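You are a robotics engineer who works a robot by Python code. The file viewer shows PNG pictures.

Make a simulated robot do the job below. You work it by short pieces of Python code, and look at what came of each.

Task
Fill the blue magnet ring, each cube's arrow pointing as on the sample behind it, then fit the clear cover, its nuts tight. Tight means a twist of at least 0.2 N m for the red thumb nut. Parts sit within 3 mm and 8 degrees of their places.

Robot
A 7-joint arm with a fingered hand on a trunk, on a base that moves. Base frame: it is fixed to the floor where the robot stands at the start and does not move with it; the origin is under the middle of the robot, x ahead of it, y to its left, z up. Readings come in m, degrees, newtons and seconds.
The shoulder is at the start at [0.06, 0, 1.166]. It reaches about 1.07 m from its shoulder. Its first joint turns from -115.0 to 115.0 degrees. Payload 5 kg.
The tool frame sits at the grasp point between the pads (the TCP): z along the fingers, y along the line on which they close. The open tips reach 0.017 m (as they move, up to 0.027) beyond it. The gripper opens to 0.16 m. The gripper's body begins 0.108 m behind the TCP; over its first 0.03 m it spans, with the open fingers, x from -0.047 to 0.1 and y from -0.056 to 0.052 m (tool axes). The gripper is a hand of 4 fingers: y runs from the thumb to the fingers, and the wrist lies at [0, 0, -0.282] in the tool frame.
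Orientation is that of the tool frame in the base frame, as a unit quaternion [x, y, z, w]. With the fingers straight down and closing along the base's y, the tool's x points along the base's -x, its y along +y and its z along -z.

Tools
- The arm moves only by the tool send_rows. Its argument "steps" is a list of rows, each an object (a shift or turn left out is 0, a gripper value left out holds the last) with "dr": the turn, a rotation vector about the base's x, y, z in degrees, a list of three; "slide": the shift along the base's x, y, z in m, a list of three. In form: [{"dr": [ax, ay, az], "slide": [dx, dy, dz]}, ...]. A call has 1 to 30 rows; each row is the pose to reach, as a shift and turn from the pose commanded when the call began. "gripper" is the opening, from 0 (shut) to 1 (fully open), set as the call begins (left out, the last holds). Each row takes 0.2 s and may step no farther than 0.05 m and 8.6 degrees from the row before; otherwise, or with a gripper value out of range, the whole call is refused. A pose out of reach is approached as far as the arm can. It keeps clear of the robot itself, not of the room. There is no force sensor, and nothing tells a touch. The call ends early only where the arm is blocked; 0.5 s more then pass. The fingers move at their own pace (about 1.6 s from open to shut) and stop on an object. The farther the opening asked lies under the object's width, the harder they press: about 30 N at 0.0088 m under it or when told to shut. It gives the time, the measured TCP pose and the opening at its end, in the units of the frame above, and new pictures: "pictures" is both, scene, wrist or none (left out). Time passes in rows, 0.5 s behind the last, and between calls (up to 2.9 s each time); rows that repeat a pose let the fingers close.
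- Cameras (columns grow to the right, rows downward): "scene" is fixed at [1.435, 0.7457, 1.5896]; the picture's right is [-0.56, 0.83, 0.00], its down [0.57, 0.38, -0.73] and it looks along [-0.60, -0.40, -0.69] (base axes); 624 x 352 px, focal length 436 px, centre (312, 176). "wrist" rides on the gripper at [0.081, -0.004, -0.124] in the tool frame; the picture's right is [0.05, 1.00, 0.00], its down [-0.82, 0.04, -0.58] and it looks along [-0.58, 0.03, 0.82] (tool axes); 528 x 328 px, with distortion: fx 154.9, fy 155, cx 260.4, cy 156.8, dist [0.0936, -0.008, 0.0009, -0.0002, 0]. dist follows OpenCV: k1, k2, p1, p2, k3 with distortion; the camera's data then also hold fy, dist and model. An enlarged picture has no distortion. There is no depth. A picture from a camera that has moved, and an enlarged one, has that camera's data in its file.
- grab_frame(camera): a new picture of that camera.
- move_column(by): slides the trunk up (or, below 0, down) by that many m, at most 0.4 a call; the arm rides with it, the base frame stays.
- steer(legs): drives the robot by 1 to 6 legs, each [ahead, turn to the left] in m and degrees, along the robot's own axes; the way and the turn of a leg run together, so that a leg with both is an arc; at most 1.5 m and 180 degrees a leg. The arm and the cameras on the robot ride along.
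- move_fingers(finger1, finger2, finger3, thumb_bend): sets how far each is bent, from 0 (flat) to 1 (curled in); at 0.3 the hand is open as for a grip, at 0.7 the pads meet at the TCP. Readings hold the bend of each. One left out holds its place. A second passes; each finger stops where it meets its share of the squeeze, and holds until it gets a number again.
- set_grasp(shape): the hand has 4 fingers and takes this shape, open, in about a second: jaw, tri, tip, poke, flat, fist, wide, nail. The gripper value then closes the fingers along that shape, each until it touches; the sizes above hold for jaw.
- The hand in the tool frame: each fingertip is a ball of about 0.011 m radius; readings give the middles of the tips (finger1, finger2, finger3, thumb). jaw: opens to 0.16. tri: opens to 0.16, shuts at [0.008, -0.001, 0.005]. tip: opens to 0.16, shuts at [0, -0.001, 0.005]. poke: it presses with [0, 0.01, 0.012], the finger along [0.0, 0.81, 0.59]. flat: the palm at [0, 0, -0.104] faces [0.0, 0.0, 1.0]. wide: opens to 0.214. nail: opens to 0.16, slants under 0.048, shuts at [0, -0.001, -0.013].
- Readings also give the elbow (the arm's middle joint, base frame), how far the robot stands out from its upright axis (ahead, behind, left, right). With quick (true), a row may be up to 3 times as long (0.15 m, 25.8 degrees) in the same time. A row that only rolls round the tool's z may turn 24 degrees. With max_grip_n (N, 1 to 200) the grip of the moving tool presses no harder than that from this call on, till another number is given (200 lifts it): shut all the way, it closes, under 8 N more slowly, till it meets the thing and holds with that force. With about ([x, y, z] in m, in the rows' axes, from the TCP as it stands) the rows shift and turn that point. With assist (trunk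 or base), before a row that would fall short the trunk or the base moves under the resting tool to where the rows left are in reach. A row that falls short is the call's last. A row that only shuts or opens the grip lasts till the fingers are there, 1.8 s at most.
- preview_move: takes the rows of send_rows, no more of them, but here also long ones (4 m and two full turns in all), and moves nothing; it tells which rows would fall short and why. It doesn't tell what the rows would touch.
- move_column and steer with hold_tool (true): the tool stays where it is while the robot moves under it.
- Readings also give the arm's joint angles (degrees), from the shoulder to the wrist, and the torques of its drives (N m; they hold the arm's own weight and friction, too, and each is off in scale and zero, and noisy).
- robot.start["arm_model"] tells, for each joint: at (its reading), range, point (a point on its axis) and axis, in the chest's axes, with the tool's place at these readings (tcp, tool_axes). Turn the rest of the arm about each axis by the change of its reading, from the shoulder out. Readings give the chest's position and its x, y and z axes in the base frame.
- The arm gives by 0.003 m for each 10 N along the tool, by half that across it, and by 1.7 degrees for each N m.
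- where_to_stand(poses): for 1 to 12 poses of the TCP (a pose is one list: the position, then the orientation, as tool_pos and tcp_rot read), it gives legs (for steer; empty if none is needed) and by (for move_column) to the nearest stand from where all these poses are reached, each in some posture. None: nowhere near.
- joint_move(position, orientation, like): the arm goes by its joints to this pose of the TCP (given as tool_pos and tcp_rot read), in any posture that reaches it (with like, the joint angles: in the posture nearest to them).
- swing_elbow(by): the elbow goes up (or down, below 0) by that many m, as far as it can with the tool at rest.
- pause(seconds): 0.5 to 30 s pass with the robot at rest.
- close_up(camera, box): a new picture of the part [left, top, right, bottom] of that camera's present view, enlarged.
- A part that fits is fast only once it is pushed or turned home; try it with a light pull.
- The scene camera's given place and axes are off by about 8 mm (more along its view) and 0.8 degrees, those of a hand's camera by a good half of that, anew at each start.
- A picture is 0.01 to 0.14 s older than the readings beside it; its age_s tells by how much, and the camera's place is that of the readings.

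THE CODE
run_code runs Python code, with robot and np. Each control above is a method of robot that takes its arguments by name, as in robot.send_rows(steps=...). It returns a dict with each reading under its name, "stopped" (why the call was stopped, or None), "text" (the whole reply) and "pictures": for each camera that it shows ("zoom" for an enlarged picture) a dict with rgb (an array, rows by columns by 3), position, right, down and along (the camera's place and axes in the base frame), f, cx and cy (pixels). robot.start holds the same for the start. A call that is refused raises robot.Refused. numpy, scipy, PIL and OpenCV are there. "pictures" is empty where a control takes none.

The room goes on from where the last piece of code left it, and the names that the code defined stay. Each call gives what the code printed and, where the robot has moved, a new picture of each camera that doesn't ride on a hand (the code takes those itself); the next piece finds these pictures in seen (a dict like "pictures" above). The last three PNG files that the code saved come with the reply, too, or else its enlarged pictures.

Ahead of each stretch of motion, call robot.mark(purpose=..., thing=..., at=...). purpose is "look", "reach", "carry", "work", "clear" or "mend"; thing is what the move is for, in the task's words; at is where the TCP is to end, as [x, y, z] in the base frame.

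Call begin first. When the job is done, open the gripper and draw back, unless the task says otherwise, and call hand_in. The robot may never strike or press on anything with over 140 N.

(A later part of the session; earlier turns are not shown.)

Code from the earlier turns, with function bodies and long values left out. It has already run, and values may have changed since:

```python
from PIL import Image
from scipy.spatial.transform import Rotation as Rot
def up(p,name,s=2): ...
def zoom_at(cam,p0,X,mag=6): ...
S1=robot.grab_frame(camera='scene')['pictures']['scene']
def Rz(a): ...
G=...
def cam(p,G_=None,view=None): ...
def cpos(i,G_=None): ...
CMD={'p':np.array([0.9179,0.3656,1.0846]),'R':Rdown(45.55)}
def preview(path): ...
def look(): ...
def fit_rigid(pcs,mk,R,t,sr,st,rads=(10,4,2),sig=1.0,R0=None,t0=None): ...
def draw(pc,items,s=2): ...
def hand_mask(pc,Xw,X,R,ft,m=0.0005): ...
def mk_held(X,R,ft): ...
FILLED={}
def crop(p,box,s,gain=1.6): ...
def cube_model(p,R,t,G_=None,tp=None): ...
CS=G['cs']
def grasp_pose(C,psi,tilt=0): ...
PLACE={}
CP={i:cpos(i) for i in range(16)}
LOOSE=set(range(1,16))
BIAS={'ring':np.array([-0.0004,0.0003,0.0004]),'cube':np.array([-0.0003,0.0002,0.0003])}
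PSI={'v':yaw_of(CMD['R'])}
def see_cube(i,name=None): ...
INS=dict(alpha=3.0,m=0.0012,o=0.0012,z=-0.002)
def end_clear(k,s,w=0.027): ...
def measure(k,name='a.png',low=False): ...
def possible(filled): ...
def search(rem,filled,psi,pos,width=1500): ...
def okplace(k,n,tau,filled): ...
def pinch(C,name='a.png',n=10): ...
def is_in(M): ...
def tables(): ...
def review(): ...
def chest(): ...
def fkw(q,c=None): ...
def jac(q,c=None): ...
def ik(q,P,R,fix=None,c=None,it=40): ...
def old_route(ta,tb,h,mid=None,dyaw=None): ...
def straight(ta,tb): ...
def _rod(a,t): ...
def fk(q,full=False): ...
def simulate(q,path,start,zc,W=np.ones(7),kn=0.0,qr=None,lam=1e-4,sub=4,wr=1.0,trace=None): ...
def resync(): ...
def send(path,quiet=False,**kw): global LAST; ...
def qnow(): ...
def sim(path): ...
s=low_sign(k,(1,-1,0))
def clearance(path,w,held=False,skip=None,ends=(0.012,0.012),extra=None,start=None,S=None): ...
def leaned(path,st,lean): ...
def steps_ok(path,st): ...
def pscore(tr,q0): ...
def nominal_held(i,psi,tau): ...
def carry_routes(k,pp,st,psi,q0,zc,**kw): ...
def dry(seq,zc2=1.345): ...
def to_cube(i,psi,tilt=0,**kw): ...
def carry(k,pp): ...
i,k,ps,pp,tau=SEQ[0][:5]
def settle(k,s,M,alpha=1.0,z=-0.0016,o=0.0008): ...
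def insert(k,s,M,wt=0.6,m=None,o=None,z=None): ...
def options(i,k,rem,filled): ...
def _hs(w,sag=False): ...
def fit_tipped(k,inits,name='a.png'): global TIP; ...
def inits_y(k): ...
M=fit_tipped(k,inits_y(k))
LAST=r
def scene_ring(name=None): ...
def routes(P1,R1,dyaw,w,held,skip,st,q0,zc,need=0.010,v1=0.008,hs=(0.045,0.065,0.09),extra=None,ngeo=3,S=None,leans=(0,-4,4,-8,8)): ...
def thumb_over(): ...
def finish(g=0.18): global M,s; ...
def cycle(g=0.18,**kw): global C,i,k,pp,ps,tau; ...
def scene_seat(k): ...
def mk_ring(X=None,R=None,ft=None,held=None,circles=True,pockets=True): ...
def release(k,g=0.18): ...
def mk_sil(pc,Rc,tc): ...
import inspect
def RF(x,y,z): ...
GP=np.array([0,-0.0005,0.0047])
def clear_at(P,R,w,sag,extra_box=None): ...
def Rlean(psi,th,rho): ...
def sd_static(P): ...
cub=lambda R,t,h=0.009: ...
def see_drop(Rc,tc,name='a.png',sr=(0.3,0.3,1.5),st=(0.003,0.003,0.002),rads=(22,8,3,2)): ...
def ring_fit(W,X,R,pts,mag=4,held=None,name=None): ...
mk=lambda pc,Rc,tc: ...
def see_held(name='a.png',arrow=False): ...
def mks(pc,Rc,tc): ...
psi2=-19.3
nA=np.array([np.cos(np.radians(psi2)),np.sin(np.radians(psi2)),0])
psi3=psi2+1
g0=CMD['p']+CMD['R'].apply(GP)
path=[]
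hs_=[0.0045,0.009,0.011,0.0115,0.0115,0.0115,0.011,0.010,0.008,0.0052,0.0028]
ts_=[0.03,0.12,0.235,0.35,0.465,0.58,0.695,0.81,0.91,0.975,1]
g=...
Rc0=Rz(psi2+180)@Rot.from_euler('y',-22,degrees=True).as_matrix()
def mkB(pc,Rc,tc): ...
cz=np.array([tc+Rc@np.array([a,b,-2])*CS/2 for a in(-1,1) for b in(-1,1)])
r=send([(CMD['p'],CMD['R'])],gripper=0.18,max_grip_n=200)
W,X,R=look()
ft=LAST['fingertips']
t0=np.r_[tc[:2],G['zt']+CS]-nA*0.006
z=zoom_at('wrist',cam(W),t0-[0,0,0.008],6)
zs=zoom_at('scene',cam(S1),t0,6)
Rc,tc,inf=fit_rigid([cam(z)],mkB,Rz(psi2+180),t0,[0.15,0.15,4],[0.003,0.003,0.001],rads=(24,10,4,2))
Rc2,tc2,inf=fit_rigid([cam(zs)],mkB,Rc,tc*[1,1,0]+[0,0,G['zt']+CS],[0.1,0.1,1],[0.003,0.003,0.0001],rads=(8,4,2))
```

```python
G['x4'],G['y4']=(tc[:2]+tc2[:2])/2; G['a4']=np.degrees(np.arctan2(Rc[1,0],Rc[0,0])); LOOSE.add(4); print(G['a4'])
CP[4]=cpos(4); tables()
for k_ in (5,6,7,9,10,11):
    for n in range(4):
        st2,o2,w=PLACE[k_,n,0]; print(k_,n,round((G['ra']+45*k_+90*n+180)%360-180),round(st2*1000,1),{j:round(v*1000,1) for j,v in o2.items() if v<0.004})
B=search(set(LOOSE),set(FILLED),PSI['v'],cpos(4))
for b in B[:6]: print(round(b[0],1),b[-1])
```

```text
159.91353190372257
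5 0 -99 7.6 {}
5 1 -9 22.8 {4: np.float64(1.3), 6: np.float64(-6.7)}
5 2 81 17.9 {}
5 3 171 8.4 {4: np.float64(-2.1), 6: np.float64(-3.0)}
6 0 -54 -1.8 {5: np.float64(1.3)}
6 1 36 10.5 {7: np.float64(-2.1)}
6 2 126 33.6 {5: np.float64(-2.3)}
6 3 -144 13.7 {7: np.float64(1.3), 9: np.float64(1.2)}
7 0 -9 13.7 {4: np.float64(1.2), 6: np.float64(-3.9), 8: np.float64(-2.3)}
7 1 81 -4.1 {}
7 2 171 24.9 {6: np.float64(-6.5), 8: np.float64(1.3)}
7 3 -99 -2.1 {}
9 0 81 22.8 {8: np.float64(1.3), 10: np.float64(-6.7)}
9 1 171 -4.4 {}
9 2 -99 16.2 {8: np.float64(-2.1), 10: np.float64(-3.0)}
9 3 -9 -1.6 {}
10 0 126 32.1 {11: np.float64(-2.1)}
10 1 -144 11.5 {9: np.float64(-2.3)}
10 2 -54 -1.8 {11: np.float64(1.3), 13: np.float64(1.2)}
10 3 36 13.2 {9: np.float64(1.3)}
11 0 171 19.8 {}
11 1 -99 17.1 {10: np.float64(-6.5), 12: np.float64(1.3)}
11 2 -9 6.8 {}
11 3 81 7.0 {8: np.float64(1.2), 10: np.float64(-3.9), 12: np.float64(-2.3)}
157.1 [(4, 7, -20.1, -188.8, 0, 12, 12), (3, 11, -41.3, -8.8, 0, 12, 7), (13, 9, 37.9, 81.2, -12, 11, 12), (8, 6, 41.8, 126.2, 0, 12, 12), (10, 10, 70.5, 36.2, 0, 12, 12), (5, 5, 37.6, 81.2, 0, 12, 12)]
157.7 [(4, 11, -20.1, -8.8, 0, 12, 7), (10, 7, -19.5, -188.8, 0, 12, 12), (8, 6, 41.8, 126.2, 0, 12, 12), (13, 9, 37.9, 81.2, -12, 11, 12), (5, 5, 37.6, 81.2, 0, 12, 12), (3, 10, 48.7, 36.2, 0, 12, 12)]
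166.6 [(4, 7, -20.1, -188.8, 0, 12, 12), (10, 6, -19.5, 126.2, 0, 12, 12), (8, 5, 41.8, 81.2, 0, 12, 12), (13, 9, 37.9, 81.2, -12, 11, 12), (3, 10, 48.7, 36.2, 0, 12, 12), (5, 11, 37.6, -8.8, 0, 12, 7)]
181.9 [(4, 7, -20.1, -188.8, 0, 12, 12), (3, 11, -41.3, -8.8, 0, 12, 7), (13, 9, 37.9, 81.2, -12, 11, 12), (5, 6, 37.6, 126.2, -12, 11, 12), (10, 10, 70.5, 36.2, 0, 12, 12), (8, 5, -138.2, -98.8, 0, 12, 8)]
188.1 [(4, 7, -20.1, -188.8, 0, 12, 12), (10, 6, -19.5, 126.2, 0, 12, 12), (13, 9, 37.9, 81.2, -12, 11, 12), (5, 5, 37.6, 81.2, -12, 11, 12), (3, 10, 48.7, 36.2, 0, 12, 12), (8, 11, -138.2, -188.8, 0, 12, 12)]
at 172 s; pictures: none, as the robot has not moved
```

```python
for b in B[:2]:
    print('----')
    try: dry(b[-1])
    except Exception as e: print('fail',repr(e))
```

```text
----
4 pick 6 [ 33.  71.   2. 121.   4. -15. -53.] (0.045, None, 0, 0) 0 (0.0161, 'table', 0) 0
   7 place 25 [ 33.  92.  36. 136.  69. -72.  99.] (0.045, None, 0, 0) 0 (-1, -1, 0) (0.0137, 'stud1', 20) {'k8': 2.9} 0
3 pick 23 [ 25.  92.  48.  96.  95. -56. -91.] (0.045, (0.88, -0.03), 0, 0) 0 (0.0104, 'k8', 0) 0
   11 place 13 [ 59.  83.  26. 138.  43. -55. -98.] (0.045, (0.77, -0.18), 0, 0) 0 (1, -1, 0) (0.0121, 'nut1', 0) {'stud2': 6.0} 0
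13 pick 16 [  16.   96.   51.   72.   97.  -52. -183.] (0.045, (0.86, -0.08), 0.35, 0) -4 (0.0147, 'ring', 0) 23
   9 place 16 [  61.   86.   18.  142.   18.  -48. -175.] (0.045, (0.82, -0.13), 0.35, 0) 0 (1, -1, 0) (0.0136, 'table', 0) {'k8': 2.4} 23
8 pick 18 [-47.  93. -32.  49.  35.  55. -89.] (0.045, None, 0.35, 0) 8 (0.0108, 'k8', 0) 17
   6 place 17 [ -20.   69.    3.  131.   16.  -17. -157.] (0.045, (0.8, -0.0), 0, 0) -4 (-1, -1, 0) (0.0132, 'table', 0) {} 0
10 pick 14 [ -39.   87.  -21.   60.   25.   45. -119.] (0.045, (0.84, -0.02), 0, 0) 0 (0.014, 'ring', 0) 0
   10 place 17 [  36.   75.   14.  137.   30.  -33. -123.] (0.045, (0.9, 0.01), 0, 0) 0 (-1, -1, 0) (0.0134, 'table', 0) {'k7': 3.8, 'k11': 4.4, 'k9': 2.9} 0
5 pick 15 [-40.  81. -21.  77.  39.  35. -98.] (0.045, (0.88, -0.03), 0, 0) 4 (0.0109, 'k9', 0) 0
   5 place 12 [  -8.   69.   10.  128.   30.  -15. -135.] (0.045, (0.84, -0.02), 0, 0) 0 (-1, -1, 0) (0.0142, 'table', 0) {'k4': 4.4} 0
----
4 pick 6 [ 33.  71.   2. 121.   4. -15. -53.] (0.045, None, 0, 0) 0 (0.0161, 'table', 0) 0
   11 place 8 [ 28.  72.   5. 136.   6. -31. -52.] (0.045, None, 0, 0) 0 (-1, -1, 0) (0.0143, 'table', 0) {'stud2': 6.7, 'k14': 6.9, 'k12': 6.8} 0
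10 pick 17 [-40.  85. -20.  63.  25.  41. -26.] (0.045, None, 0, 0) 0 (0.0142, 'k12', 0) 0
   7 place 26 [-58.  78. -22. 136. 131.  38.  40.] (0.045, None, 0, 0) 0 (-1, -1, 0) (0.0138, 'table', 0) {'k8': 2.9} 0
8 pick 34 [-43.  91. -23.  49.  23.  51. -84.] (0.045, (0.8, -0.0), 0, 0) -8 (0.0106, 'k8', 0) 0
   6 place 17 [ -23.   69.    0.  131.    5.  -17. -143.] (0.045, None, 0, 0) 0 (-1, -1, 0) (0.0132, 'table', 0) {} 0
13 pick 17 [ -27.   82.  -17.   72.   35.   22. -100.] (0.045, None, 0, 0) 0 (0.0133, 'ring', 0) 0
   9 place 16 [  28.   80.    3.  142.   -4.  -53. -126.] (0.045, (0.82, -0.13), 0, 0) 0 (1, -1, 0) (0.012, 'sring', 4) {'k8': 2.4} 0
5 pick 15 [-35.  79. -14.  77.  27.  31. -89.] (0.045, None, 0, 0) 4 (0.0114, 'k8', 0) 0
   5 place 12 [ -12.   69.    6.  128.   15.  -13. -119.] (0.045, (0.84, -0.02), 0, 0) 0 (-1, -1, 0) (0.0142, 'table', 0) {'k4': 4.4} 0
3 pick 11 [ -19.   73.   -4.   95.   25.   15. -107.] (0.045, None, 0, 0) 0 (0.0124, 'ring', 0) 0
   10 place 13 [  28.   73.    9.  137.   17.  -30. -107.] (0.045, None, 0, 0) 0 (-1, -1, 0) (0.0134, 'table', 0) {'k11': 4.4, 'k7': 3.8, 'k9': 2.9} 0
at 172 s; pictures: none, as the robot has not moved
```

```python
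SEQ=[tuple(x) for x in B[1][-1]]
src=inspect.getsource(pinch).replace('n=10','n=13').replace("0.011<r['width']","0.0105<r['width']").replace("-0.0013<d[2]<0.0016","-0.0009<d[2]<0.0016"); exec(src)
def finish(g=0.18):
    global s,M
    s=carry(k,pp); assert LAST['width']>0.0105,'cube lost'
    M=measure(k,'b.png'); ov=thumb_over(); print('  thumb over edge mm',round(ov*1000,1))
    assert M['ci']['n']>0.7*M['ci']['of'] and np.abs(M['e'][:2]+s*INS['m']*1000).max()<4 and M['ci']['med']<0.3 and M['ri']['med']<0.4
    zn=max(-0.002,min(-0.0012,INS['z']-end_clear(k,s).get('ring',0)/1000-0.0008))
    M=insert(k,s,M,wt=0.6,z=zn,o=0.0012 if ov<0.0015 else 0.0007)
    if not is_in(M) or M['ci']['n']<0.7*M['ci']['of']: print('NOT IN'); return False
    return release(k,g)
i,k,ps,pp,tau=SEQ[0][:5]; ps=G['a4']-180
P,R_=grasp_pose(cpos(4),ps,0); P=P-np.array([-0.0008,0.0003,-0.0003])
g0=CMD['p']+CMD['R'].apply(GP); g1=P+R_.apply(GP); rv=(R_*CMD['R'].inv()).as_rotvec(); path=[]
for t,h in ((0.26,0.001),(0.55,0.0015),(0.84,0.001),(1,0)):
    Rq=Rot.from_rotvec(rv*t)*CMD['R']; path.append((g0+(g1-g0)*t+[0,0,h]-Rq.apply(GP),Rq))
print([min(v[0] for v in (clear_at(p,Rq,0.029,False) or {0:(99,)}).values()) for p,Rq in path]); assert steps_ok(path,CMD)
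robot.mark(purpose='reach',thing='magnet cube, now arrow-up',at=[float(v) for v in P])
send(path); PSI['v']=ps; SEQ.pop(0); C=see_cube(4); pinch(C)
```

```text
[2.3, 3.4, 3.7, 3.2]
t=172.9 n=4 at [0.8578 0.1714 0.7635] yaw -20.1 err mm [-0.7 -0.8  0.7] deg [-0.29 -0.18  0.16] w=0.0283 q=[32.1, 70.5, 1.3, 121.3, 2.9, -15.0, -51.5] chest z 1.3458
  true-cmd mm [-1.37  0.96  0.2 ] deg [-0.17 -0.19  0.12]
  cube 4 in tool (array([-0.36, -0.12,  5.7 ]), array([ 0.11,  0.26, -0.01])) 208 208 0.09 vs map [ 0.11 -0.19  0.61  0.  ]
t=174.4 n=1 at [0.8578 0.1714 0.7635] yaw -20.1 err mm [-0.7 -1.1  0.5] deg [-0.17 -0.2   0.16] w=0.0144 q=[32.3, 70.5, 1.3, 121.2, 2.8, -15.0, -51.5] chest z 1.3458
  tips [[0.03, 0.1114, -0.0032], [0.0001, 0.0151, 0.0055], [-0.0294, 0.1112, -0.0045], [-0.0006, -0.0196, 0.004]]
  true-cmd mm [-1.33  0.6  -0.02] deg [-0.09 -0.12  0.09]
  held (array([-0.33, -2.05,  4.64]), array([ 1.73,  0.25, -0.11])) 152 152 0.11 [ 1.52 -0.56 -0.1  -0.7  -1.84  1.  ]
at 174 s; pictures: scene, a.png
```

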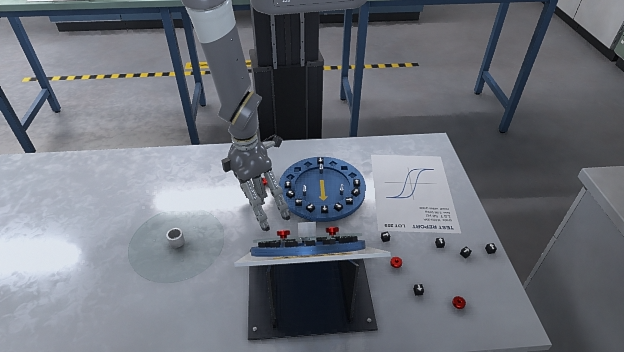

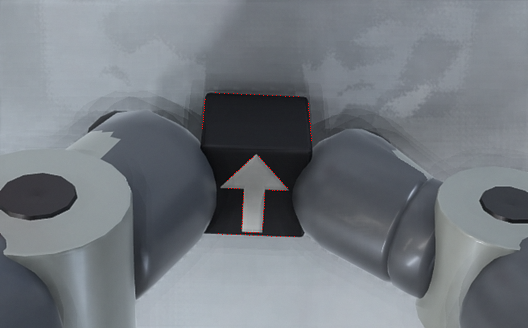

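```python
print(finish(0.18))
```

```text
route 9 [ 24.  71.   4. 135.   7. -30. -50.] (0.045, None, 0, 0) 0 (-1, -1, 0) (0.0125, 'table', 0) {'stud2': 7.2, 'ring': -0.1, 'k14': 6.5, 'k15': 7.9, 'k12': 6.7}
t=176.6 n=9 at [0.7307 0.2043 0.7833] yaw -8.8 err mm [0.5 2.  2.7] deg [-0.02  0.15 -0.  ] w=0.0144 q=[24.2, 70.6, 4.5, 135.5, 7.7, -29.4, -51.1] chest z 1.3437
  true-cmd mm [-0.45  2.81  2.59] deg [-0.17 -0.02 -0.01]
  cube 143 152 0.13 [ 0.07 -0.03  0.01 -0.03  0.02  0.05] | ring 660 665 0.19 [-0.03 -0.06 -0.06  0.7  -0.02  0.07] [0.03 0.05 0.03 0.16]
  bottom vs pocket mm [ 1.97 -3.97  7.52] deg [-2.93 -3.    0.06]
  track err [-1.03  2.84  2.46 -0.14  0.04  0.05]
  thumb over edge mm 0.5
t=178.1 n=5 at [0.7322 0.2007 0.7745] yaw -8.7 err mm [-0.   2.   1.7] deg [0.04 0.08 0.01] w=0.0144 q=[21.1, 72.1, 3.3, 134.6, 10.6, -30.7, -50.4] chest z 1.3437
  true-cmd mm [-1.43  0.79  1.61] deg [-0.04  0.13  0.  ]
  cube 120 120 0.12 [ 1.62  1.77 -0.02 -0.04  0.22 -0.03] | ring 497 499 0.2 [-0.04 -0.06 -0.01 -0.41 -0.98 -0.25] [0.05 0.08 0.04 0.21]
  bottom vs pocket mm [-0.2   0.37 -2.01] deg [-2.61 -3.49 -0.01]
  track err [-0.97  1.75  1.76  0.01  0.19  0.02]
t=179.6 n=1 at [0.7322 0.2007 0.7745] yaw -8.7 err mm [-0.6  0.2  1.4] deg [-0.08 -0.02 -0.22] w=0.0299 q=[21.0, 72.1, 3.2, 134.6, 10.7, -30.7, -50.4] chest z 1.3437
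  tips [[0.0299, 0.1228, -0.0136], [0.0007, 0.0241, 0.0066], [-0.0298, 0.1208, -0.0107], [0.0006, -0.0266, 0.004]]
  true-cmd mm [-1.24 -0.4   1.55] deg [-0.17  0.04 -0.07]
  seated 11 [-0.49 -0.37 -7.63] [-0.06  0.31 -0.08] 216 230 0.1
True
at 180 s; pictures: scene, b.png, a.png
```

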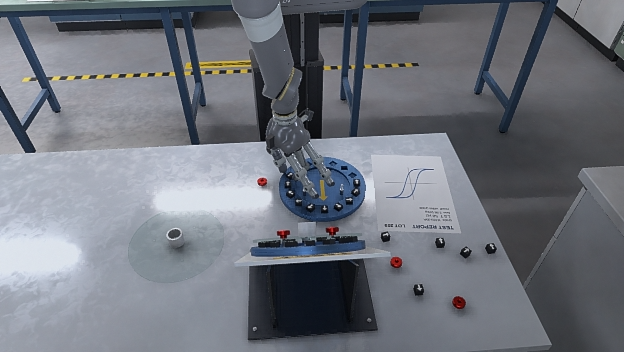

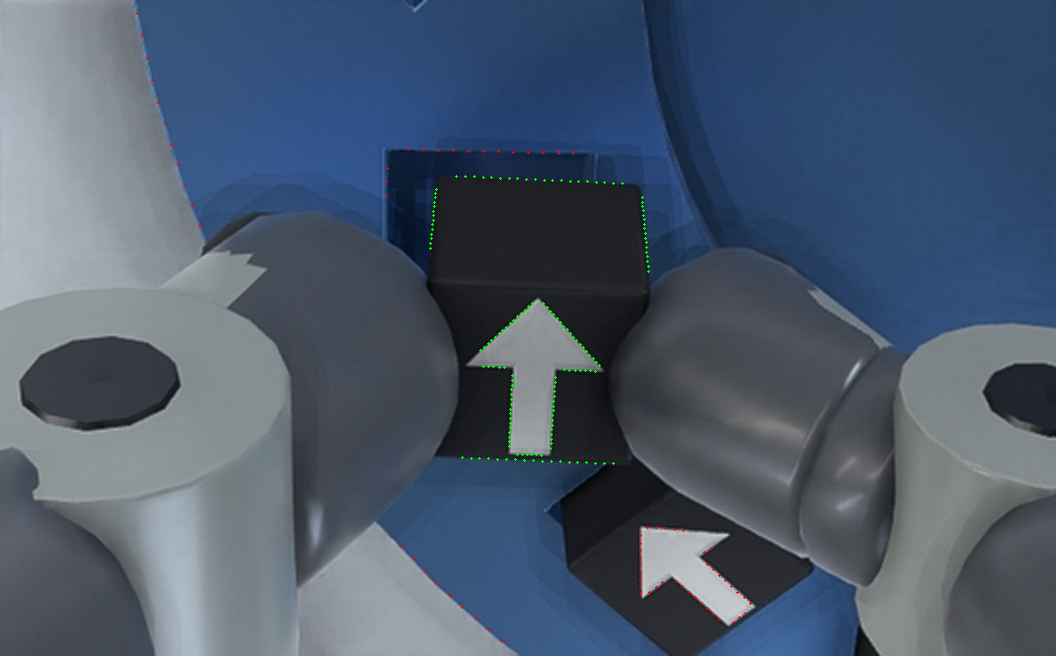

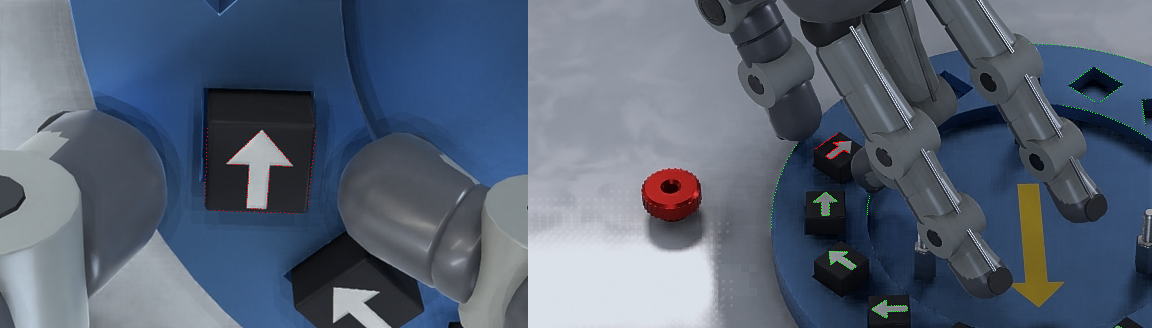

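```python
i,k,ps,pp,tau=SEQ[0][:5]; print('cube',i,'-> pocket',k)
to_cube(i,ps,tau); SEQ.pop(0); C=see_cube(i); pinch(C)
```

```text
cube 10 -> pocket 7
  route 17 [-40.  85. -20.  63.  25.  41. -26.] (0.045, (0.86, -0.08), 0, 0) 0 (0.0118, 'k12', 0)
t=183.5 n=17 at [0.704  0.7004 0.7641] yaw -19.5 err mm [-0.5  1.  -0.1] deg [-0.29 -0.19  0.07] w=0.0299 q=[-40.5, 85.9, -20.2, 62.4, 24.3, 41.1, -25.7] chest z 1.3483
  true-cmd mm [-2.16  0.86 -0.69] deg [-0.19 -0.24  0.13]
  cube 10 in tool (array([-1.04, -1.21,  5.81]), array([ 0.13,  0.29, -0.29])) 208 208 0.09 vs map [-0.16 -1.42 -0.19 -0.47]
t=185.0 n=1 at [0.704  0.7004 0.7641] yaw -19.5 err mm [-0.5  0.9 -0. ] deg [-0.29 -0.19  0.07] w=0.0169 q=[-40.5, 85.8, -20.1, 62.5, 24.4, 41.0, -25.8] chest z 1.3483
  tips [[0.0299, 0.114, -0.0074], [0.0, 0.0159, 0.0043], [-0.0307, 0.1107, -0.0041], [-0.0009, -0.0192, 0.0031]]
  true-cmd mm [-2.16  0.84 -0.6 ] deg [-0.15 -0.24  0.12]
  held (array([-1.1 , -1.12,  5.55]), array([ 0.31,  0.65, -0.46])) 157 157 0.09 [ 0.29  0.27 -0.17  0.08  0.06  0.27]
at 185 s; pictures: scene, a.png
```

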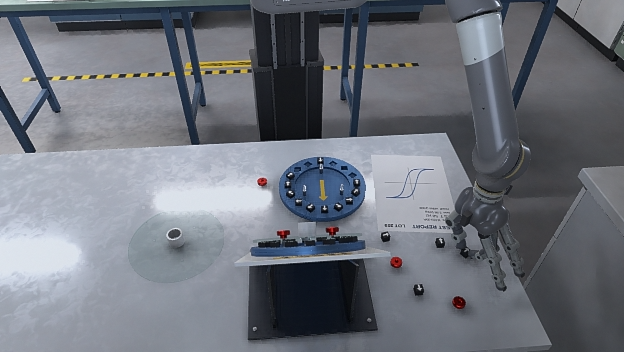

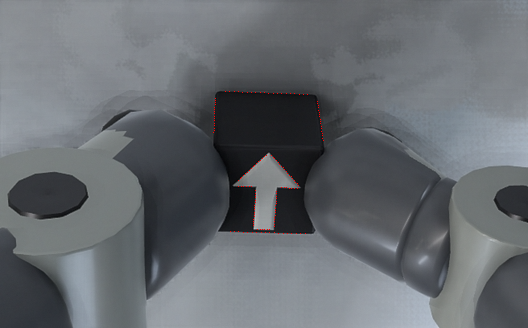

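```python
print(finish(0.155))
```

```text
route 26 [-56.  78. -21. 136. 132.  38.  37.] (0.045, None, 0, 0) 0 (-1, -1, 0) (0.0147, 'table', 0) {'ring': -0.3, 'k8': 2.0}
t=190.6 n=26 at [0.6175 0.2703 0.7842] yaw -188.5 err mm [-0.5  2.6 -0.4] deg [-0.05  0.15 -0.1 ] w=0.0159 q=[-56.1, 77.4, -21.5, 135.8, 131.3, 38.4, 37.4] chest z 1.3462
  true-cmd mm [-0.21  2.58 -1.42] deg [ 0.04  0.05 -0.03]
  cube 141 153 0.12 [ 1.05 -0.19  0.23  0.02 -0.31 -0.41] | ring 965 976 0.25 [-0.02 -0.09 -0.   -0.    0.79 -0.21] [0.03 0.04 0.06 0.07]
  bottom vs pocket mm [1.9  0.32 3.5 ] deg [-1.9  -2.88  0.17]
  track err [-0.16  1.78 -1.08  0.06  0.14 -0.03]
  thumb over edge mm 2.0
t=192.1 n=5 at [0.616  0.2712 0.778 ] yaw -188.6 err mm [-0.7  1.4  1.3] deg [ 0.42 -0.2  -0.38] w=0.0158 q=[-55.0, 78.6, -21.5, 135.6, 130.8, 41.5, 35.7] chest z 1.3462
  true-cmd mm [-0.88  1.48  0.27] deg [ 0.3  -0.13 -0.3 ]
  cube 109 109 0.14 [ 1.21 -1.95  0.28  0.09 -0.35 -0.04] | ring 914 925 0.26 [-0.07 -0.01 -0.04 -0.07  0.58  0.19] [0.03 0.04 0.06 0.07]
  bottom vs pocket mm [-0.13  0.47 -1.61] deg [ 0.58 -3.1  -0.03]
  track err [-0.79  0.8   0.07  0.37 -0.12 -0.27]
t=193.4 n=1 at [0.616  0.2712 0.778 ] yaw -188.6 err mm [-0.6  1.5  1.3] deg [ 0.42 -0.09 -0.39] w=0.0252 q=[-55.0, 78.5, -21.5, 135.6, 130.8, 41.5, 35.7] chest z 1.3462
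  tips [[0.0299, 0.1222, -0.0122], [-0.0003, 0.0225, 0.0063], [-0.0302, 0.1218, -0.0126], [0.0003, -0.025, 0.0035]]
  true-cmd mm [-0.75  1.54  0.42] deg [ 0.31 -0.09 -0.34]
  seated 7 [-0.1   0.32 -7.63] [ 0.   -0.14  0.31] 250 250 0.08
True
at 193 s; pictures: scene, b.png, a.png
```

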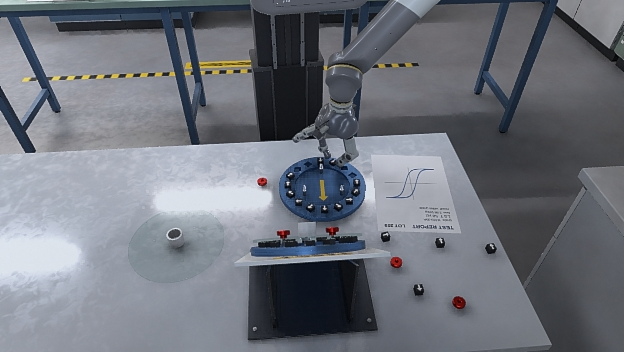

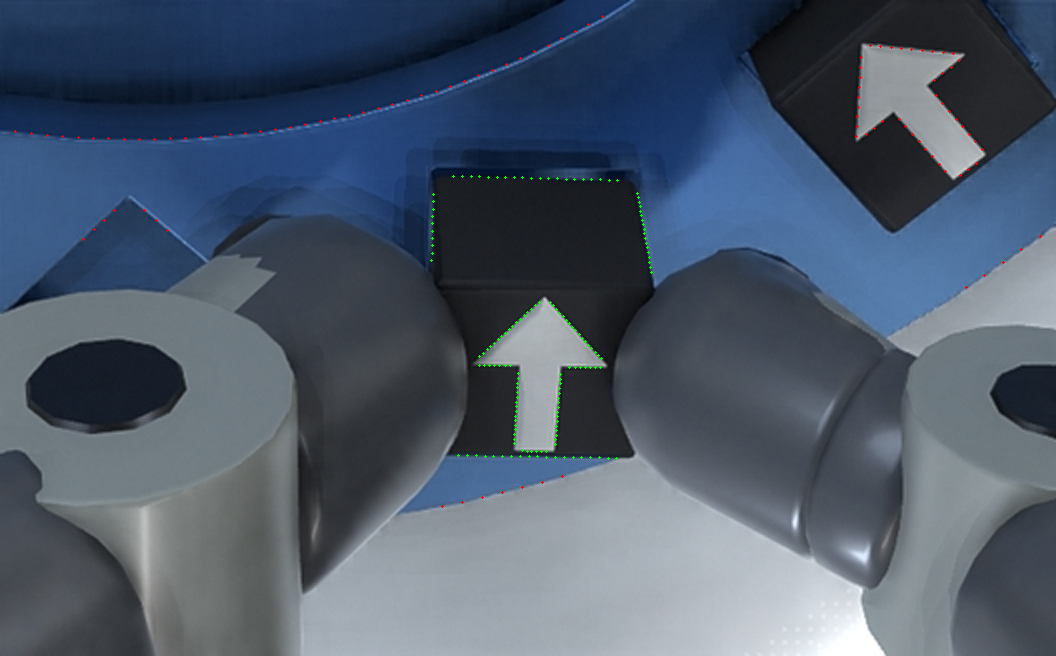

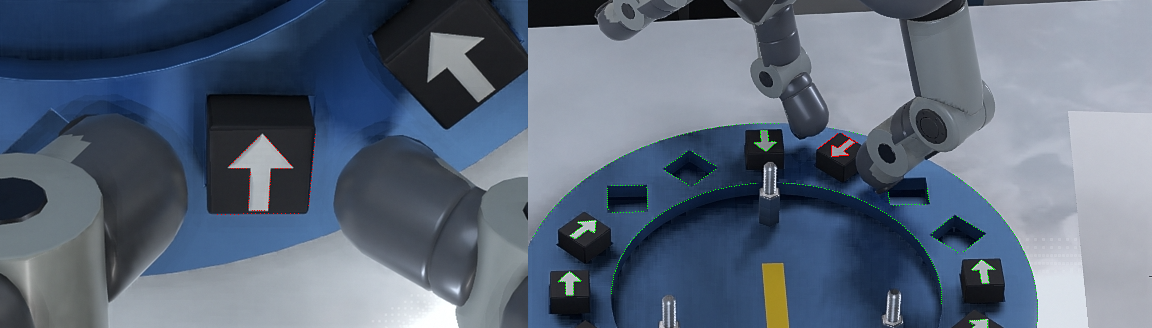

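```python
i,k,ps,pp,tau=SEQ[0][:5]; print('cube',i,'-> pocket',k)
BIAS['cube']=BIAS['cube']+[0,0,0.0004]; print(BIAS)
to_cube(i,ps,tau,gripper=0.18); SEQ.pop(0); C=see_cube(i); pinch(C)
```

```text
cube 8 -> pocket 6
{'ring': array([-0.0009,  0.0002,  0.    ]), 'cube': array([-0.0003,  0.0001, -0.0003])}
  route 34 [-36.  89.  -7.  49.   1.  47. -73.] (0.045, (0.8, -0.0), 0, 0) -8 (0.0102, 'k8', 0)
would fall short: row 23, 24, 25, 26 (row 23: joint 5, 7 at its end (1 is at the shoulder); short by 0.002 m and 28.0 degrees; another posture of the arm reaches the last pose; with assist the robot looks for a place from which the rows are in reach)
Traceback (most recent call last):
  File "code125", line 4, in <module>
    to_cube(i,ps,tau,gripper=0.18); SEQ.pop(0); C=see_cube(i); pinch(C)
    ~~~~~~~^^^^^^^^^^^^^^^^^^^^^^^
  File "code75", line 5, in to_cube
    o=routes(P,R,psi-PSI['v'],0.029,False,i,dict(CMD),qnow(),LAST['chest position'][2])[0]; print('  route',len(o['path']),o['q'].round(0),o['d'],o['lean'],o['c']); assert o['bad']<3; check(o['path'])
                                                                                                                                                                                        ~~~~~^^^^^^^^^^^
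  File "code45", line 39, in check
    if not t.startswith('every row is in reach'): print(t); raise RuntimeError('reach')
                                                            ^^^^^^^^^^^^^^^^^^^^^^^^^^^
RuntimeError: reach
at 193 s; pictures: scene
```

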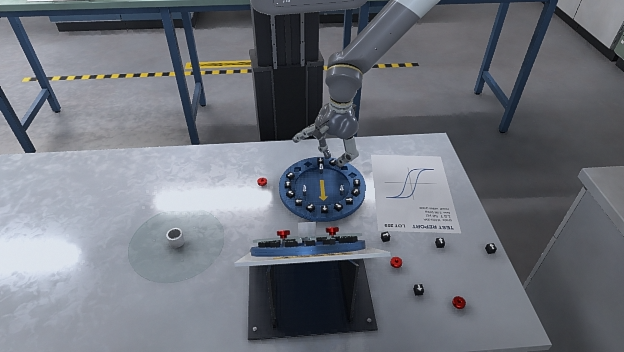

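```python
a=G[f'a{i}']; psi=a+np.round((ps-a)/90)*90; P,R_=grasp_pose(cpos(i),psi,0); P=P-BIAS['cube']; zc=LAST['chest position'][2]
oo=routes(P,R_,psi-PSI['v'],0.029,False,i,dict(CMD),qnow(),zc,ngeo=8,leans=(0,-4,4,-8,8,-12,12))
def pv(path):
    if len(path)>30:
        idx=np.unique(np.linspace(0,len(path)-1,30).round().astype(int)); path=[path[i] for i in idx]
    return preview(path).split('\nfingertips')[0][:90]
for o in oo[:16]:
    tr_=[]; simulate(qnow(),o['path'],(CMD['p'],CMD['R']),zc,trace=tr_); T=np.array(tr_); o['T']=T
    print(len(o['path']),o['q'].round(0),o['d'],o['lean'],round(o['cost'],1),'min|q6|',np.abs(T[:,5]).min().round(0),'max q5',T[:,4].max().round(0),pv(o['path']))
print(oo[0]['T'].round(0))
```

```text
34 [-35.  89.  -5.  49.  -2.  47. -72.] (0.045, (0.78, 0.0), 0, 0) -8 21.3 min|q6| 0.0 max q5 129.0 would fall short: row 23, 24, 25, 26 (row 23: joint 5, 7 at its end (1 is at the shoulder)
34 [-39.  90. -14.  49.  11.  49. -78.] (0.045, (0.74, 0.0), 0, 0) -4 21.3 min|q6| 14.0 max q5 129.0 would fall short: row 23, 24, 25, 26 (row 23: joint 5, 7 at its end (1 is at the shoulder)
34 [-36.  89.  -7.  49.   1.  47. -73.] (0.045, (0.8, -0.0), 0, 0) -8 21.3 min|q6| 5.0 max q5 129.0 would fall short: row 23, 24, 25, 26 (row 23: joint 5, 7 at its end (1 is at the shoulder)
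34 [-36.  89.  -7.  49.   1.  48. -73.] (0.045, None, 0, 0) -8 21.4 min|q6| 6.0 max q5 129.0 would fall short: row 23, 24, 25, 26 (row 23: joint 5, 7 at its end (1 is at the shoulder)
34 [-36.  89.  -8.  49.   2.  48. -73.] (0.045, (0.86, 0.03), 0, 0) -8 21.4 min|q6| 7.0 max q5 129.0 would fall short: row 23, 24, 25, 26 (row 23: joint 5, 7 at its end (1 is at the shoulder)
34 [-40.  90. -16.  49.  13.  49. -79.] (0.045, (0.78, 0.0), 0, 0) -4 21.4 min|q6| 16.0 max q5 129.0 would fall short: row 23, 24, 25, 26 (row 23: joint 5, 7 at its end (1 is at the shoulder)
34 [-37.  89.  -9.  49.   4.  48. -74.] (0.045, (0.84, -0.02), 0, 0) -8 21.5 min|q6| 9.0 max q5 129.0 would fall short: row 23, 24, 25, 26 (row 23: joint 5, 7 at its end (1 is at the shoulder)
34 [-40.  90. -17.  49.  15.  49. -80.] (0.045, (0.8, -0.0), 0, 0) -4 21.5 min|q6| 18.0 max q5 129.0 would fall short: row 23, 24, 25, 26 (row 23: joint 5, 7 at its end (1 is at the shoulder)
34 [-37.  89. -10.  49.   5.  48. -75.] (0.045, (0.78, -0.08), 0, 0) -8 21.5 min|q6| 10.0 max q5 129.0 would fall short: row 23, 24, 25, 26 (row 23: joint 5, 7 at its end (1 is at the shoulder)
34 [-41.  90. -18.  49.  16.  50. -80.] (0.045, None, 0, 0) -4 21.5 min|q6| 18.0 max q5 129.0 would fall short: row 23, 24, 25, 26 (row 23: joint 5, 7 at its end (1 is at the shoulder)
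34 [-37.  89.  -9.  49.   4.  48. -74.] (0.045, (0.9, 0.01), 0, 0) -8 21.5 min|q6| 10.0 max q5 129.0 would fall short: row 23, 24, 25, 26 (row 23: joint 5, 7 at its end (1 is at the shoulder)
34 [-42.  91. -22.  49.  21.  51. -83.] (0.045, (0.74, 0.0), 0, 0) 0 21.6 min|q6| 22.0 max q5 129.0 would fall short: row 23, 24, 25, 26 (row 23: joint 5, 7 at its end (1 is at the shoulder)
34 [-41.  90. -18.  49.  17.  50. -80.] (0.045, (0.86, 0.03), 0, 0) -4 21.6 min|q6| 19.0 max q5 129.0 would fall short: row 23, 24, 25, 26 (row 23: joint 5, 7 at its end (1 is at the shoulder)
34 [-43.  91. -23.  49.  23.  51. -84.] (0.045, (0.78, 0.0), 0, 0) 0 21.7 min|q6| 24.0 max q5 129.0 would fall short: row 23, 24, 25, 26 (row 23: joint 5, 7 at its end (1 is at the shoulder)
34 [-41.  91. -19.  49.  18.  50. -81.] (0.045, (0.84, -0.02), 0, 0) -4 21.7 min|q6| 21.0 max q5 129.0 would fall short: row 23, 24, 25, 26 (row 23: joint 5, 7 at its end (1 is at the shoulder)
34 [-42.  91. -20.  49.  18.  50. -81.] (0.045, (0.78, -0.08), 0, 0) -4 21.8 min|q6| 21.0 max q5 129.0 would fall short: row 23, 24, 25, 26 (row 23: joint 5, 7 at its end (1 is at the shoulder)
[[ -55.   75.  -22.  138.  129.   40.   36.]
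 [ -59.   72.  -24.  139.  128.   36.   35.]
 [ -63.   70.  -24.  137.  128.   28.   37.]
 [ -66.   69.  -24.  134.  126.   22.   37.]
 [ -66.   68.  -23.  132.  123.   19.   35.]
 [ -66.   68.  -23.  130.  119.   17.   33.]
 [ -65.   67.  -23.  128.  115.   15.   31.]
 [ -65.   67.  -22.  126.  111.   12.   29.]
 [ -63.   66.  -21.  125.  106.   10.   27.]
 [ -61.   65.  -19.  123.  100.    7.   26.]
 [ -55.   64.  -14.  121.   91.    0.   28.]
 [ -46.   63.   -5.  119.   98.  -10.   13.]
 [ -42.   63.   -1.  117.  101.  -14.    3.]
 [ -39.   63.    2.  116.  103.  -17.   -7.]
 [ -37.   63.    5.  114.  105.  -20.  -16.]
 [ -34.   64.    7.  112.  106.  -22.  -25.]
 [ -32.   64.   10.  110.  107.  -25.  -34.]
 [ -29.   65.   12.  108.  108.  -27.  -43.]
 [ -27.   66.   15.  106.  109.  -30.  -53.]
 [ -25.   67.   17.  104.  110.  -32.  -62.]
 [ -22.   68.   20.  101.  111.  -34.  -72.]
 [ -20.   70.   22.   99.  113.  -37.  -81.]
 [ -19.   71.   25.   96.  114.  -39.  -91.]
 [ -17.   73.   27.   93.  115.  -42. -101.]
 [ -15.   75.   30.   90.  116.  -44. -110.]
 [ -14.   77.   32.   87.  118.  -47. -120.]
 [ -13.   79.   35.   83.  119.  -50. -130.]
 [ -12.   81.   37.   78.  121.  -53. -140.]
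 [ -12.   84.   40.   73.  122.  -57. -150.]
 [ -11.   87.   44.   67.  124.  -60. -162.]
 [ -10.   91.   48.   60.  127.  -62. -176.]
 [ -10.   96.   52.   54.  128.  -63. -188.]
 [ -11.   98.   52.   51.  127.  -63. -191.]
 [ -11.  100.   52.   49.  127.  -63. -192.]]
at 193 s; pictures: scene
```

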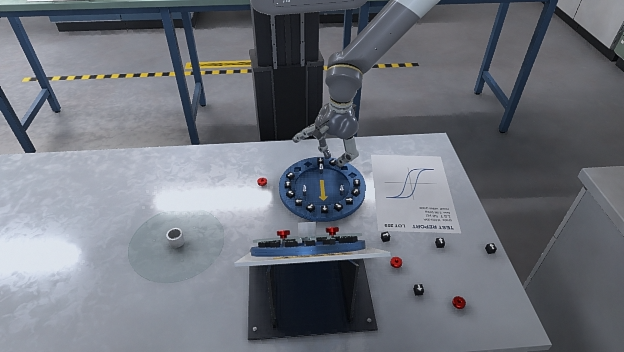

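```python
def rows_of(path,st=None):
    st=st or CMD; out=[]; prev=np.zeros(3)
    for p,R in path:
        v=np.degrees((R*st['R'].inv()).as_rotvec()); n=np.linalg.norm(v)
        if n>1e-6: v=min([v*(1+360*m/n) for m in (0,-1,1,-2)],key=lambda x:np.linalg.norm(x-prev))
        prev=v; out.append({'dr':[float(x) for x in v],'slide':[float(x) for x in p-st['p']]})
    return out
_ps0=pscore
def pscore(tr,q0):
    c,bad=_ps0(tr,q0); T=np.array(tr); m=(np.abs(T[:,4])>55)&(np.abs(T[:,4])<125)
    if m.any(): c+=max(0,20-np.abs(T[m,5]).min())*0.25
    return c,bad
oo=routes(P,R_,psi-PSI['v'],0.029,False,i,dict(CMD),qnow(),zc,ngeo=5)
for o in oo[:4]:
    tr_=[]; simulate(qnow(),o['path'],(CMD['p'],CMD['R']),zc,trace=tr_); T=np.array(tr_); o['T']=T
    print(len(o['path']),o['q'].round(0),o['d'],o['lean'],round(o['cost'],1),'min|q6|',np.abs(T[:,5]).min().round(0),'max q5',T[:,4].max().round(0),pv(o['path']))
print(oo[0]['T'][::2].round(0)); print(np.round([r_['dr'] for r_ in rows_of(oo[0]['path'])[22:]],1))
```

```text
34 [-43.  91. -23.  49.  23.  51. -84.] (0.045, (0.78, 0.0), 0, 0) 0 21.7 min|q6| 24.0 max q5 129.0 every row is in reach
34 [-42.  91. -20.  49.  18.  50. -81.] (0.045, (0.78, -0.08), 0, 0) -4 21.8 min|q6| 21.0 max q5 129.0 every row is in reach
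34 [-44.  91. -24.  49.  24.  51. -84.] (0.045, (0.8, -0.0), 0, 0) 0 21.8 min|q6| 25.0 max q5 129.0 every row is in reach
34 [-41.  90. -18.  49.  17.  50. -80.] (0.045, (0.86, 0.03), 0, 0) -4 21.8 min|q6| 19.0 max q5 129.0 every row is in reach
[[-55.  75. -22. 138. 129.  40.  36.]
 [-58.  70. -24. 137. 123.  35.  32.]
 [-60.  68. -25. 133. 117.  30.  29.]
 [-62.  68. -26. 129. 110.  27.  24.]
 [-63.  68. -26. 126. 104.  25.  18.]
 [-64.  68. -27. 122.  97.  24.  12.]
 [-64.  68. -28. 119.  91.  24.   4.]
 [-63.  69. -28. 115.  85.  24.  -5.]
 [-62.  69. -28. 111.  79.  25. -14.]
 [-60.  69. -28. 107.  73.  25. -23.]
 [-58.  70. -27. 102.  66.  27. -32.]
 [-56.  71. -27.  97.  58.  29. -41.]
 [-54.  73. -26.  91.  51.  32. -50.]
 [-52.  75. -25.  83.  43.  36. -59.]
 [-49.  78. -25.  74.  34.  41. -68.]
 [-46.  83. -24.  60.  26.  49. -78.]
 [-43.  90. -23.  51.  23.  51. -84.]]
[[ -2.    0.9 162.7]
 [ -2.1   1.1 170.1]
 [ -2.2   1.3 177.5]
 [ -2.3   1.6 184.8]
 [ -2.4   1.9 192.2]
 [ -2.5   2.2 199.6]
 [ -2.5   2.6 207. ]
 [ -2.6   3.  214.4]
 [ -2.6   3.4 221.8]
 [ -2.6   3.9 228.4]
 [ -2.6   4.  230.3]
 [ -2.6   4.  230.3]]
at 193 s; pictures: scene
```

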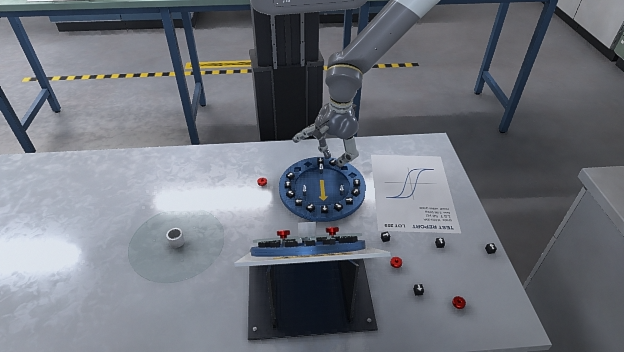

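```python
to_cube(i,ps,tau,gripper=0.18); SEQ.pop(0); C=see_cube(i); pinch(C)
```

```text
route 34 [-44.  91. -24.  49.  24.  51. -84.] (0.045, (0.8, -0.0), 0, 0) 0 (0.0102, 'k8', 0)
t=199.8 n=30 at [0.6557 0.7202 0.8172] yaw 25.9 err mm [ 2.5  0.3 -0.7] deg [-0.3  -0.26 -0.25] w=0.0278 q=[-47.4, 80.0, -25.1, 67.4, 29.9, 45.6, -73.1] chest z 1.3448
t=201.1 n=4 at [0.659  0.7469 0.7635] yaw 41.8 err mm [-0.2  0.4  1.6] deg [-0.09 -0.18 -0.09] w=0.0278 q=[-42.9, 91.0, -22.7, 49.2, 21.9, 51.4, -82.9] chest z 1.3449
  true-cmd mm [-1.11  2.06  1.69] deg [-0.16 -0.16 -0.06]
  cube 8 in tool (array([ 1.69, -0.76,  6.26]), array([ 0.23, -0.01,  0.2 ])) 208 208 0.11 vs map [ 0.14 -1.74  0.39  0.88]
  trim [-0.9104 -1.525  -1.0818]
t=201.6 n=1 at [0.6582 0.7456 0.7626] yaw 41.8 err mm [-0.4  1.9  1.9] deg [-0.09 -0.18 -0.09] w=0.0278 q=[-43.1, 90.7, -22.4, 49.9, 22.2, 50.8, -83.0] chest z 1.3448
  true-cmd mm [0.11 1.38 0.7 ] deg [-0.05 -0.13 -0.08]
  cube 8 in tool (array([-0.27, -0.44,  5.83]), array([0.12, 0.03, 0.24])) 208 208 0.1 vs map [ 0.16 -0.03 -0.04 -0.59]
t=203.1 n=1 at [0.6582 0.7456 0.7626] yaw 41.8 err mm [-0.2  1.9  1.8] deg [-0.09 -0.18 -0.09] w=0.0139 q=[-43.1, 90.7, -22.5, 49.9, 22.1, 50.8, -83.0] chest z 1.3448
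  tips [[0.0297, 0.1125, -0.0052], [0.0003, 0.0166, 0.0063], [-0.0298, 0.1114, -0.0047], [0.0001, -0.0186, 0.0047]]
  true-cmd mm [0.26 1.45 0.6 ] deg [-0.06 -0.15 -0.07]
  held (array([-0.15, -0.99,  5.13]), array([2.4 , 0.07, 0.03])) 155 155 0.12 [ 1.68  1.55 -0.2   0.29 -0.51  0.68]
at 203 s; pictures: scene, a.png
```

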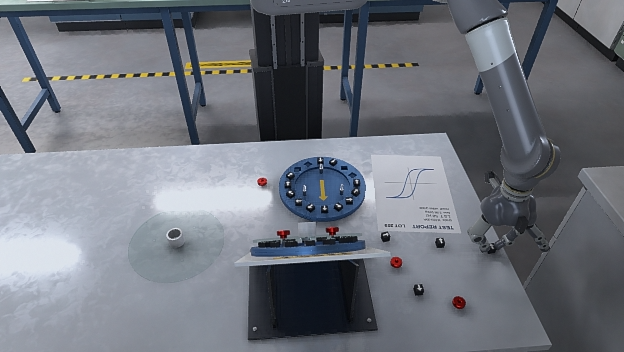

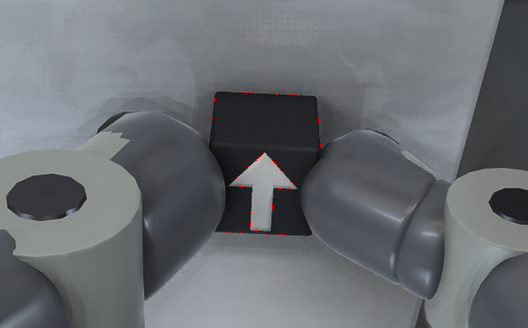

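```python
print(finish(0.18))
```

```text
route 17 [ -26.   69.   -1.  133.    5.  -21. -139.] (0.045, None, 0, 0) 0 (-1, -1, 0) (0.0126, 'table', 0) {'ring': 0.3}
t=206.9 n=17 at [0.614  0.3076 0.7837] yaw -233.9 err mm [0.4 1.6 0.2] deg [ 0.21 -0.04 -0.06] w=0.014 q=[-26.0, 69.6, -0.5, 132.4, 6.9, -21.3, -140.8] chest z 1.346
  true-cmd mm [-0.86  2.31 -0.36] deg [ 0.13 -0.18 -0.17]
  cube 121 155 0.15 [-0.36  0.08 -0.03  0.02  0.08 -0.17] | ring 662 663 0.2 [-0.07  0.01 -0.05 -0.01  1.    0.48] [0.05 0.05 0.08 0.14]
  bottom vs pocket mm [ 0.62 -0.71  4.  ] deg [-3.01 -3.19 -0.16]
  track err [-0.88  1.19 -0.83  0.2  -0.19 -0.12]
  thumb over edge mm 0.8
t=208.3 n=5 at [0.6144 0.3092 0.7771] yaw -233.8 err mm [-0.5  0.4  0.7] deg [ 0.39 -0.17 -0.33] w=0.0138 q=[-25.0, 71.2, -0.2, 133.2, 7.7, -27.4, -139.2] chest z 1.346
  true-cmd mm [-1.    1.42 -0.08] deg [ 0.29 -0.16 -0.23]
  cube 119 124 0.17 [-1.89 -1.03  0.05 -0.18 -0.15 -0.02] | ring 713 718 0.19 [-0.04 -0.02 -0.01  0.21  0.83  0.35] [0.03 0.05 0.04 0.1 ]
  bottom vs pocket mm [-0.35  0.36 -2.17] deg [-1.28 -3.24 -0.19]
  track err [-1.2   0.55 -0.38  0.33 -0.13 -0.22]
t=209.8 n=1 at [0.6144 0.3092 0.7771] yaw -233.8 err mm [-0.5  0.7  0.7] deg [ 0.29 -0.12 -0.28] w=0.0291 q=[-24.9, 71.2, -0.2, 133.2, 7.6, -27.4, -139.2] chest z 1.346
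  tips [[0.0301, 0.1208, -0.0115], [-0.0003, 0.025, 0.0055], [-0.03, 0.1236, -0.0137], [0.0002, -0.0267, 0.0039]]
  true-cmd mm [-0.97  1.77 -0.13] deg [ 0.31 -0.13 -0.23]
  seated 6 [-0.1  -0.39 -7.35] [-0.07 -0.44 -0.04] 146 148 0.13
True
at 210 s; pictures: scene, b.png, a.png
```

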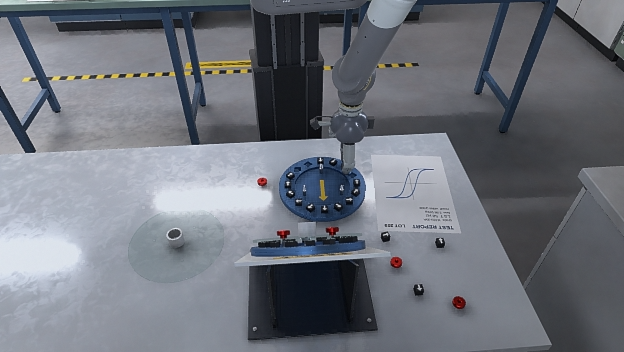

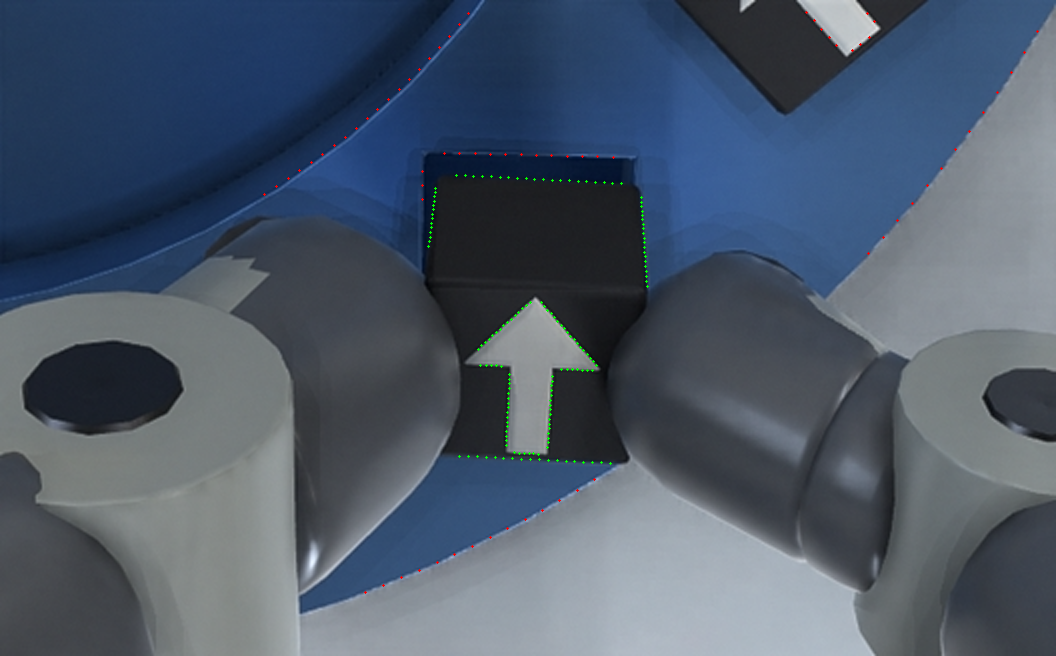

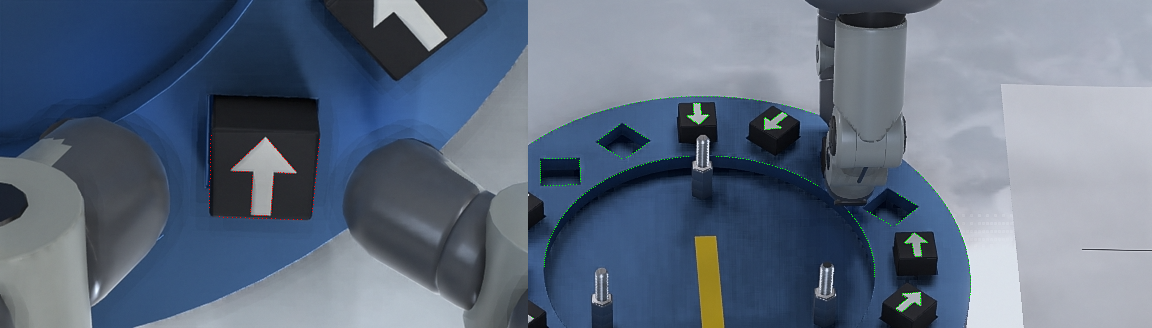

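```python
i,k,ps,pp,tau=SEQ[0][:5]; print('cube',i,'-> pocket',k)
BIAS['cube'][2]=max(BIAS['cube'][2],0.0003)
to_cube(i,ps,tau); SEQ.pop(0); C=see_cube(i); pinch(C)
```

```text
cube 13 -> pocket 9
  route 17 [ -27.   82.  -17.   72.   35.   22. -100.] (0.045, None, 0, 0) 0 (0.0136, 'plate', 12)
t=213.7 n=17 at [0.8613 0.6466 0.7628] yaw 38.3 err mm [-1.1  1.3 -1.6] deg [-0.15 -0.39  0.  ] w=0.0292 q=[-27.1, 82.7, -17.5, 71.9, 34.9, 21.5, -99.1] chest z 1.3473
  true-cmd mm [-0.67  0.46 -0.  ] deg [-0.16 -0.38 -0.12]
  cube 13 in tool (array([-0.87, -0.01,  4.12]), array([ 0.39, 12.19, -0.02])) 208 208 0.1 vs map [-0.1  -0.24  0.36  0.95]
t=215.2 n=1 at [0.8613 0.6466 0.7628] yaw 38.3 err mm [-0.9  1.5 -1.4] deg [-0.15 -0.39  0.  ] w=0.0151 q=[-27.0, 82.6, -17.4, 72.0, 35.0, 21.3, -99.2] chest z 1.3472
  tips [[0.0299, 0.1125, -0.004], [-0.0004, 0.0155, 0.0057], [-0.0299, 0.1124, -0.005], [0.0001, -0.0196, 0.0031]]
  true-cmd mm [-0.48  0.64  0.22] deg [-0.1  -0.41 -0.07]
  held (array([-0.59, -0.85,  3.94]), array([ 1.64, 12.18, -0.19])) 155 155 0.14 [ 1.    0.77 -0.03  0.28 -0.87  0.09]
at 215 s; pictures: scene, a.png
```

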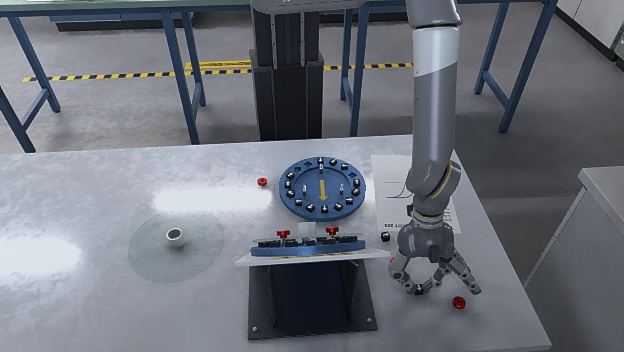

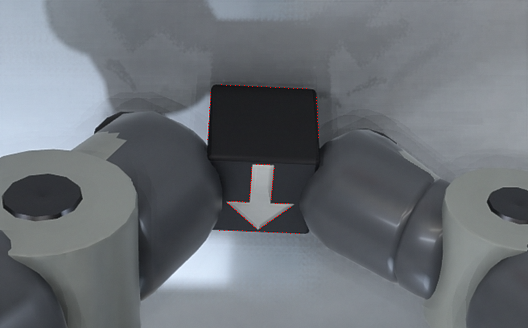

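```python
print(finish(0.155))
```

```text
route 16 [  27.   81.    3.  142.   -1.  -57. -126.] (0.045, (0.82, -0.13), 0.35, 0) 4 (1, -1, 0) (0.011, 'plate', 2) {'ring': -2.0, 'k8': 1.9}
t=218.8 n=16 at [0.658  0.2121 0.7823] yaw 81.7 err mm [-1.4  1.6 -1. ] deg [ 0.14  0.08 -0.43] w=0.0154 q=[26.9, 81.1, 3.0, 142.4, -0.7, -57.1, -125.4] chest z 1.3448
  true-cmd mm [-2.17  2.7  -1.42] deg [ 0.   -0.03 -0.61]
  cube 138 150 0.13 [-0.14  0.51  0.01  0.36 -0.15 -0.25] | ring 979 1033 0.23 [-0.11  0.01 -0.2   0.09 -0.1  -0.52] [0.04 0.06 0.11 0.08]
  bottom vs pocket mm [3.46 2.58 3.71] deg [ 3.45 -2.9  -0.42]
  track err [-1.98  2.57 -1.06  0.11 -0.04 -0.41]
  thumb over edge mm 0.8
t=220.0 n=5 at [0.6596 0.2089 0.7763] yaw 81.7 err mm [-1.2  0.3  0.7] deg [ 0.28 -0.39  0.1 ] w=0.0143 q=[24.9, 82.1, 2.9, 142.6, 3.5, -60.2, -126.1] chest z 1.3427
  true-cmd mm [-1.74  1.2   0.97] deg [ 0.35 -0.17  0.06]
  cube 102 112 0.12 [ 1.85  0.1  -0.24 -0.08 -0.04 -0.08] | ring 560 591 0.16 [-0.1   0.09 -0.13  0.55 -0.18 -0.37] [0.06 0.09 0.14 0.1 ]
  bottom vs pocket mm [-0.74 -0.31 -0.19] deg [ 1.5  -3.59 -0.03]
  track err [-2.14  1.23  1.12  0.45 -0.26  0.19]
NOT IN
False
at 220 s; pictures: scene, b.png, a.png
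```

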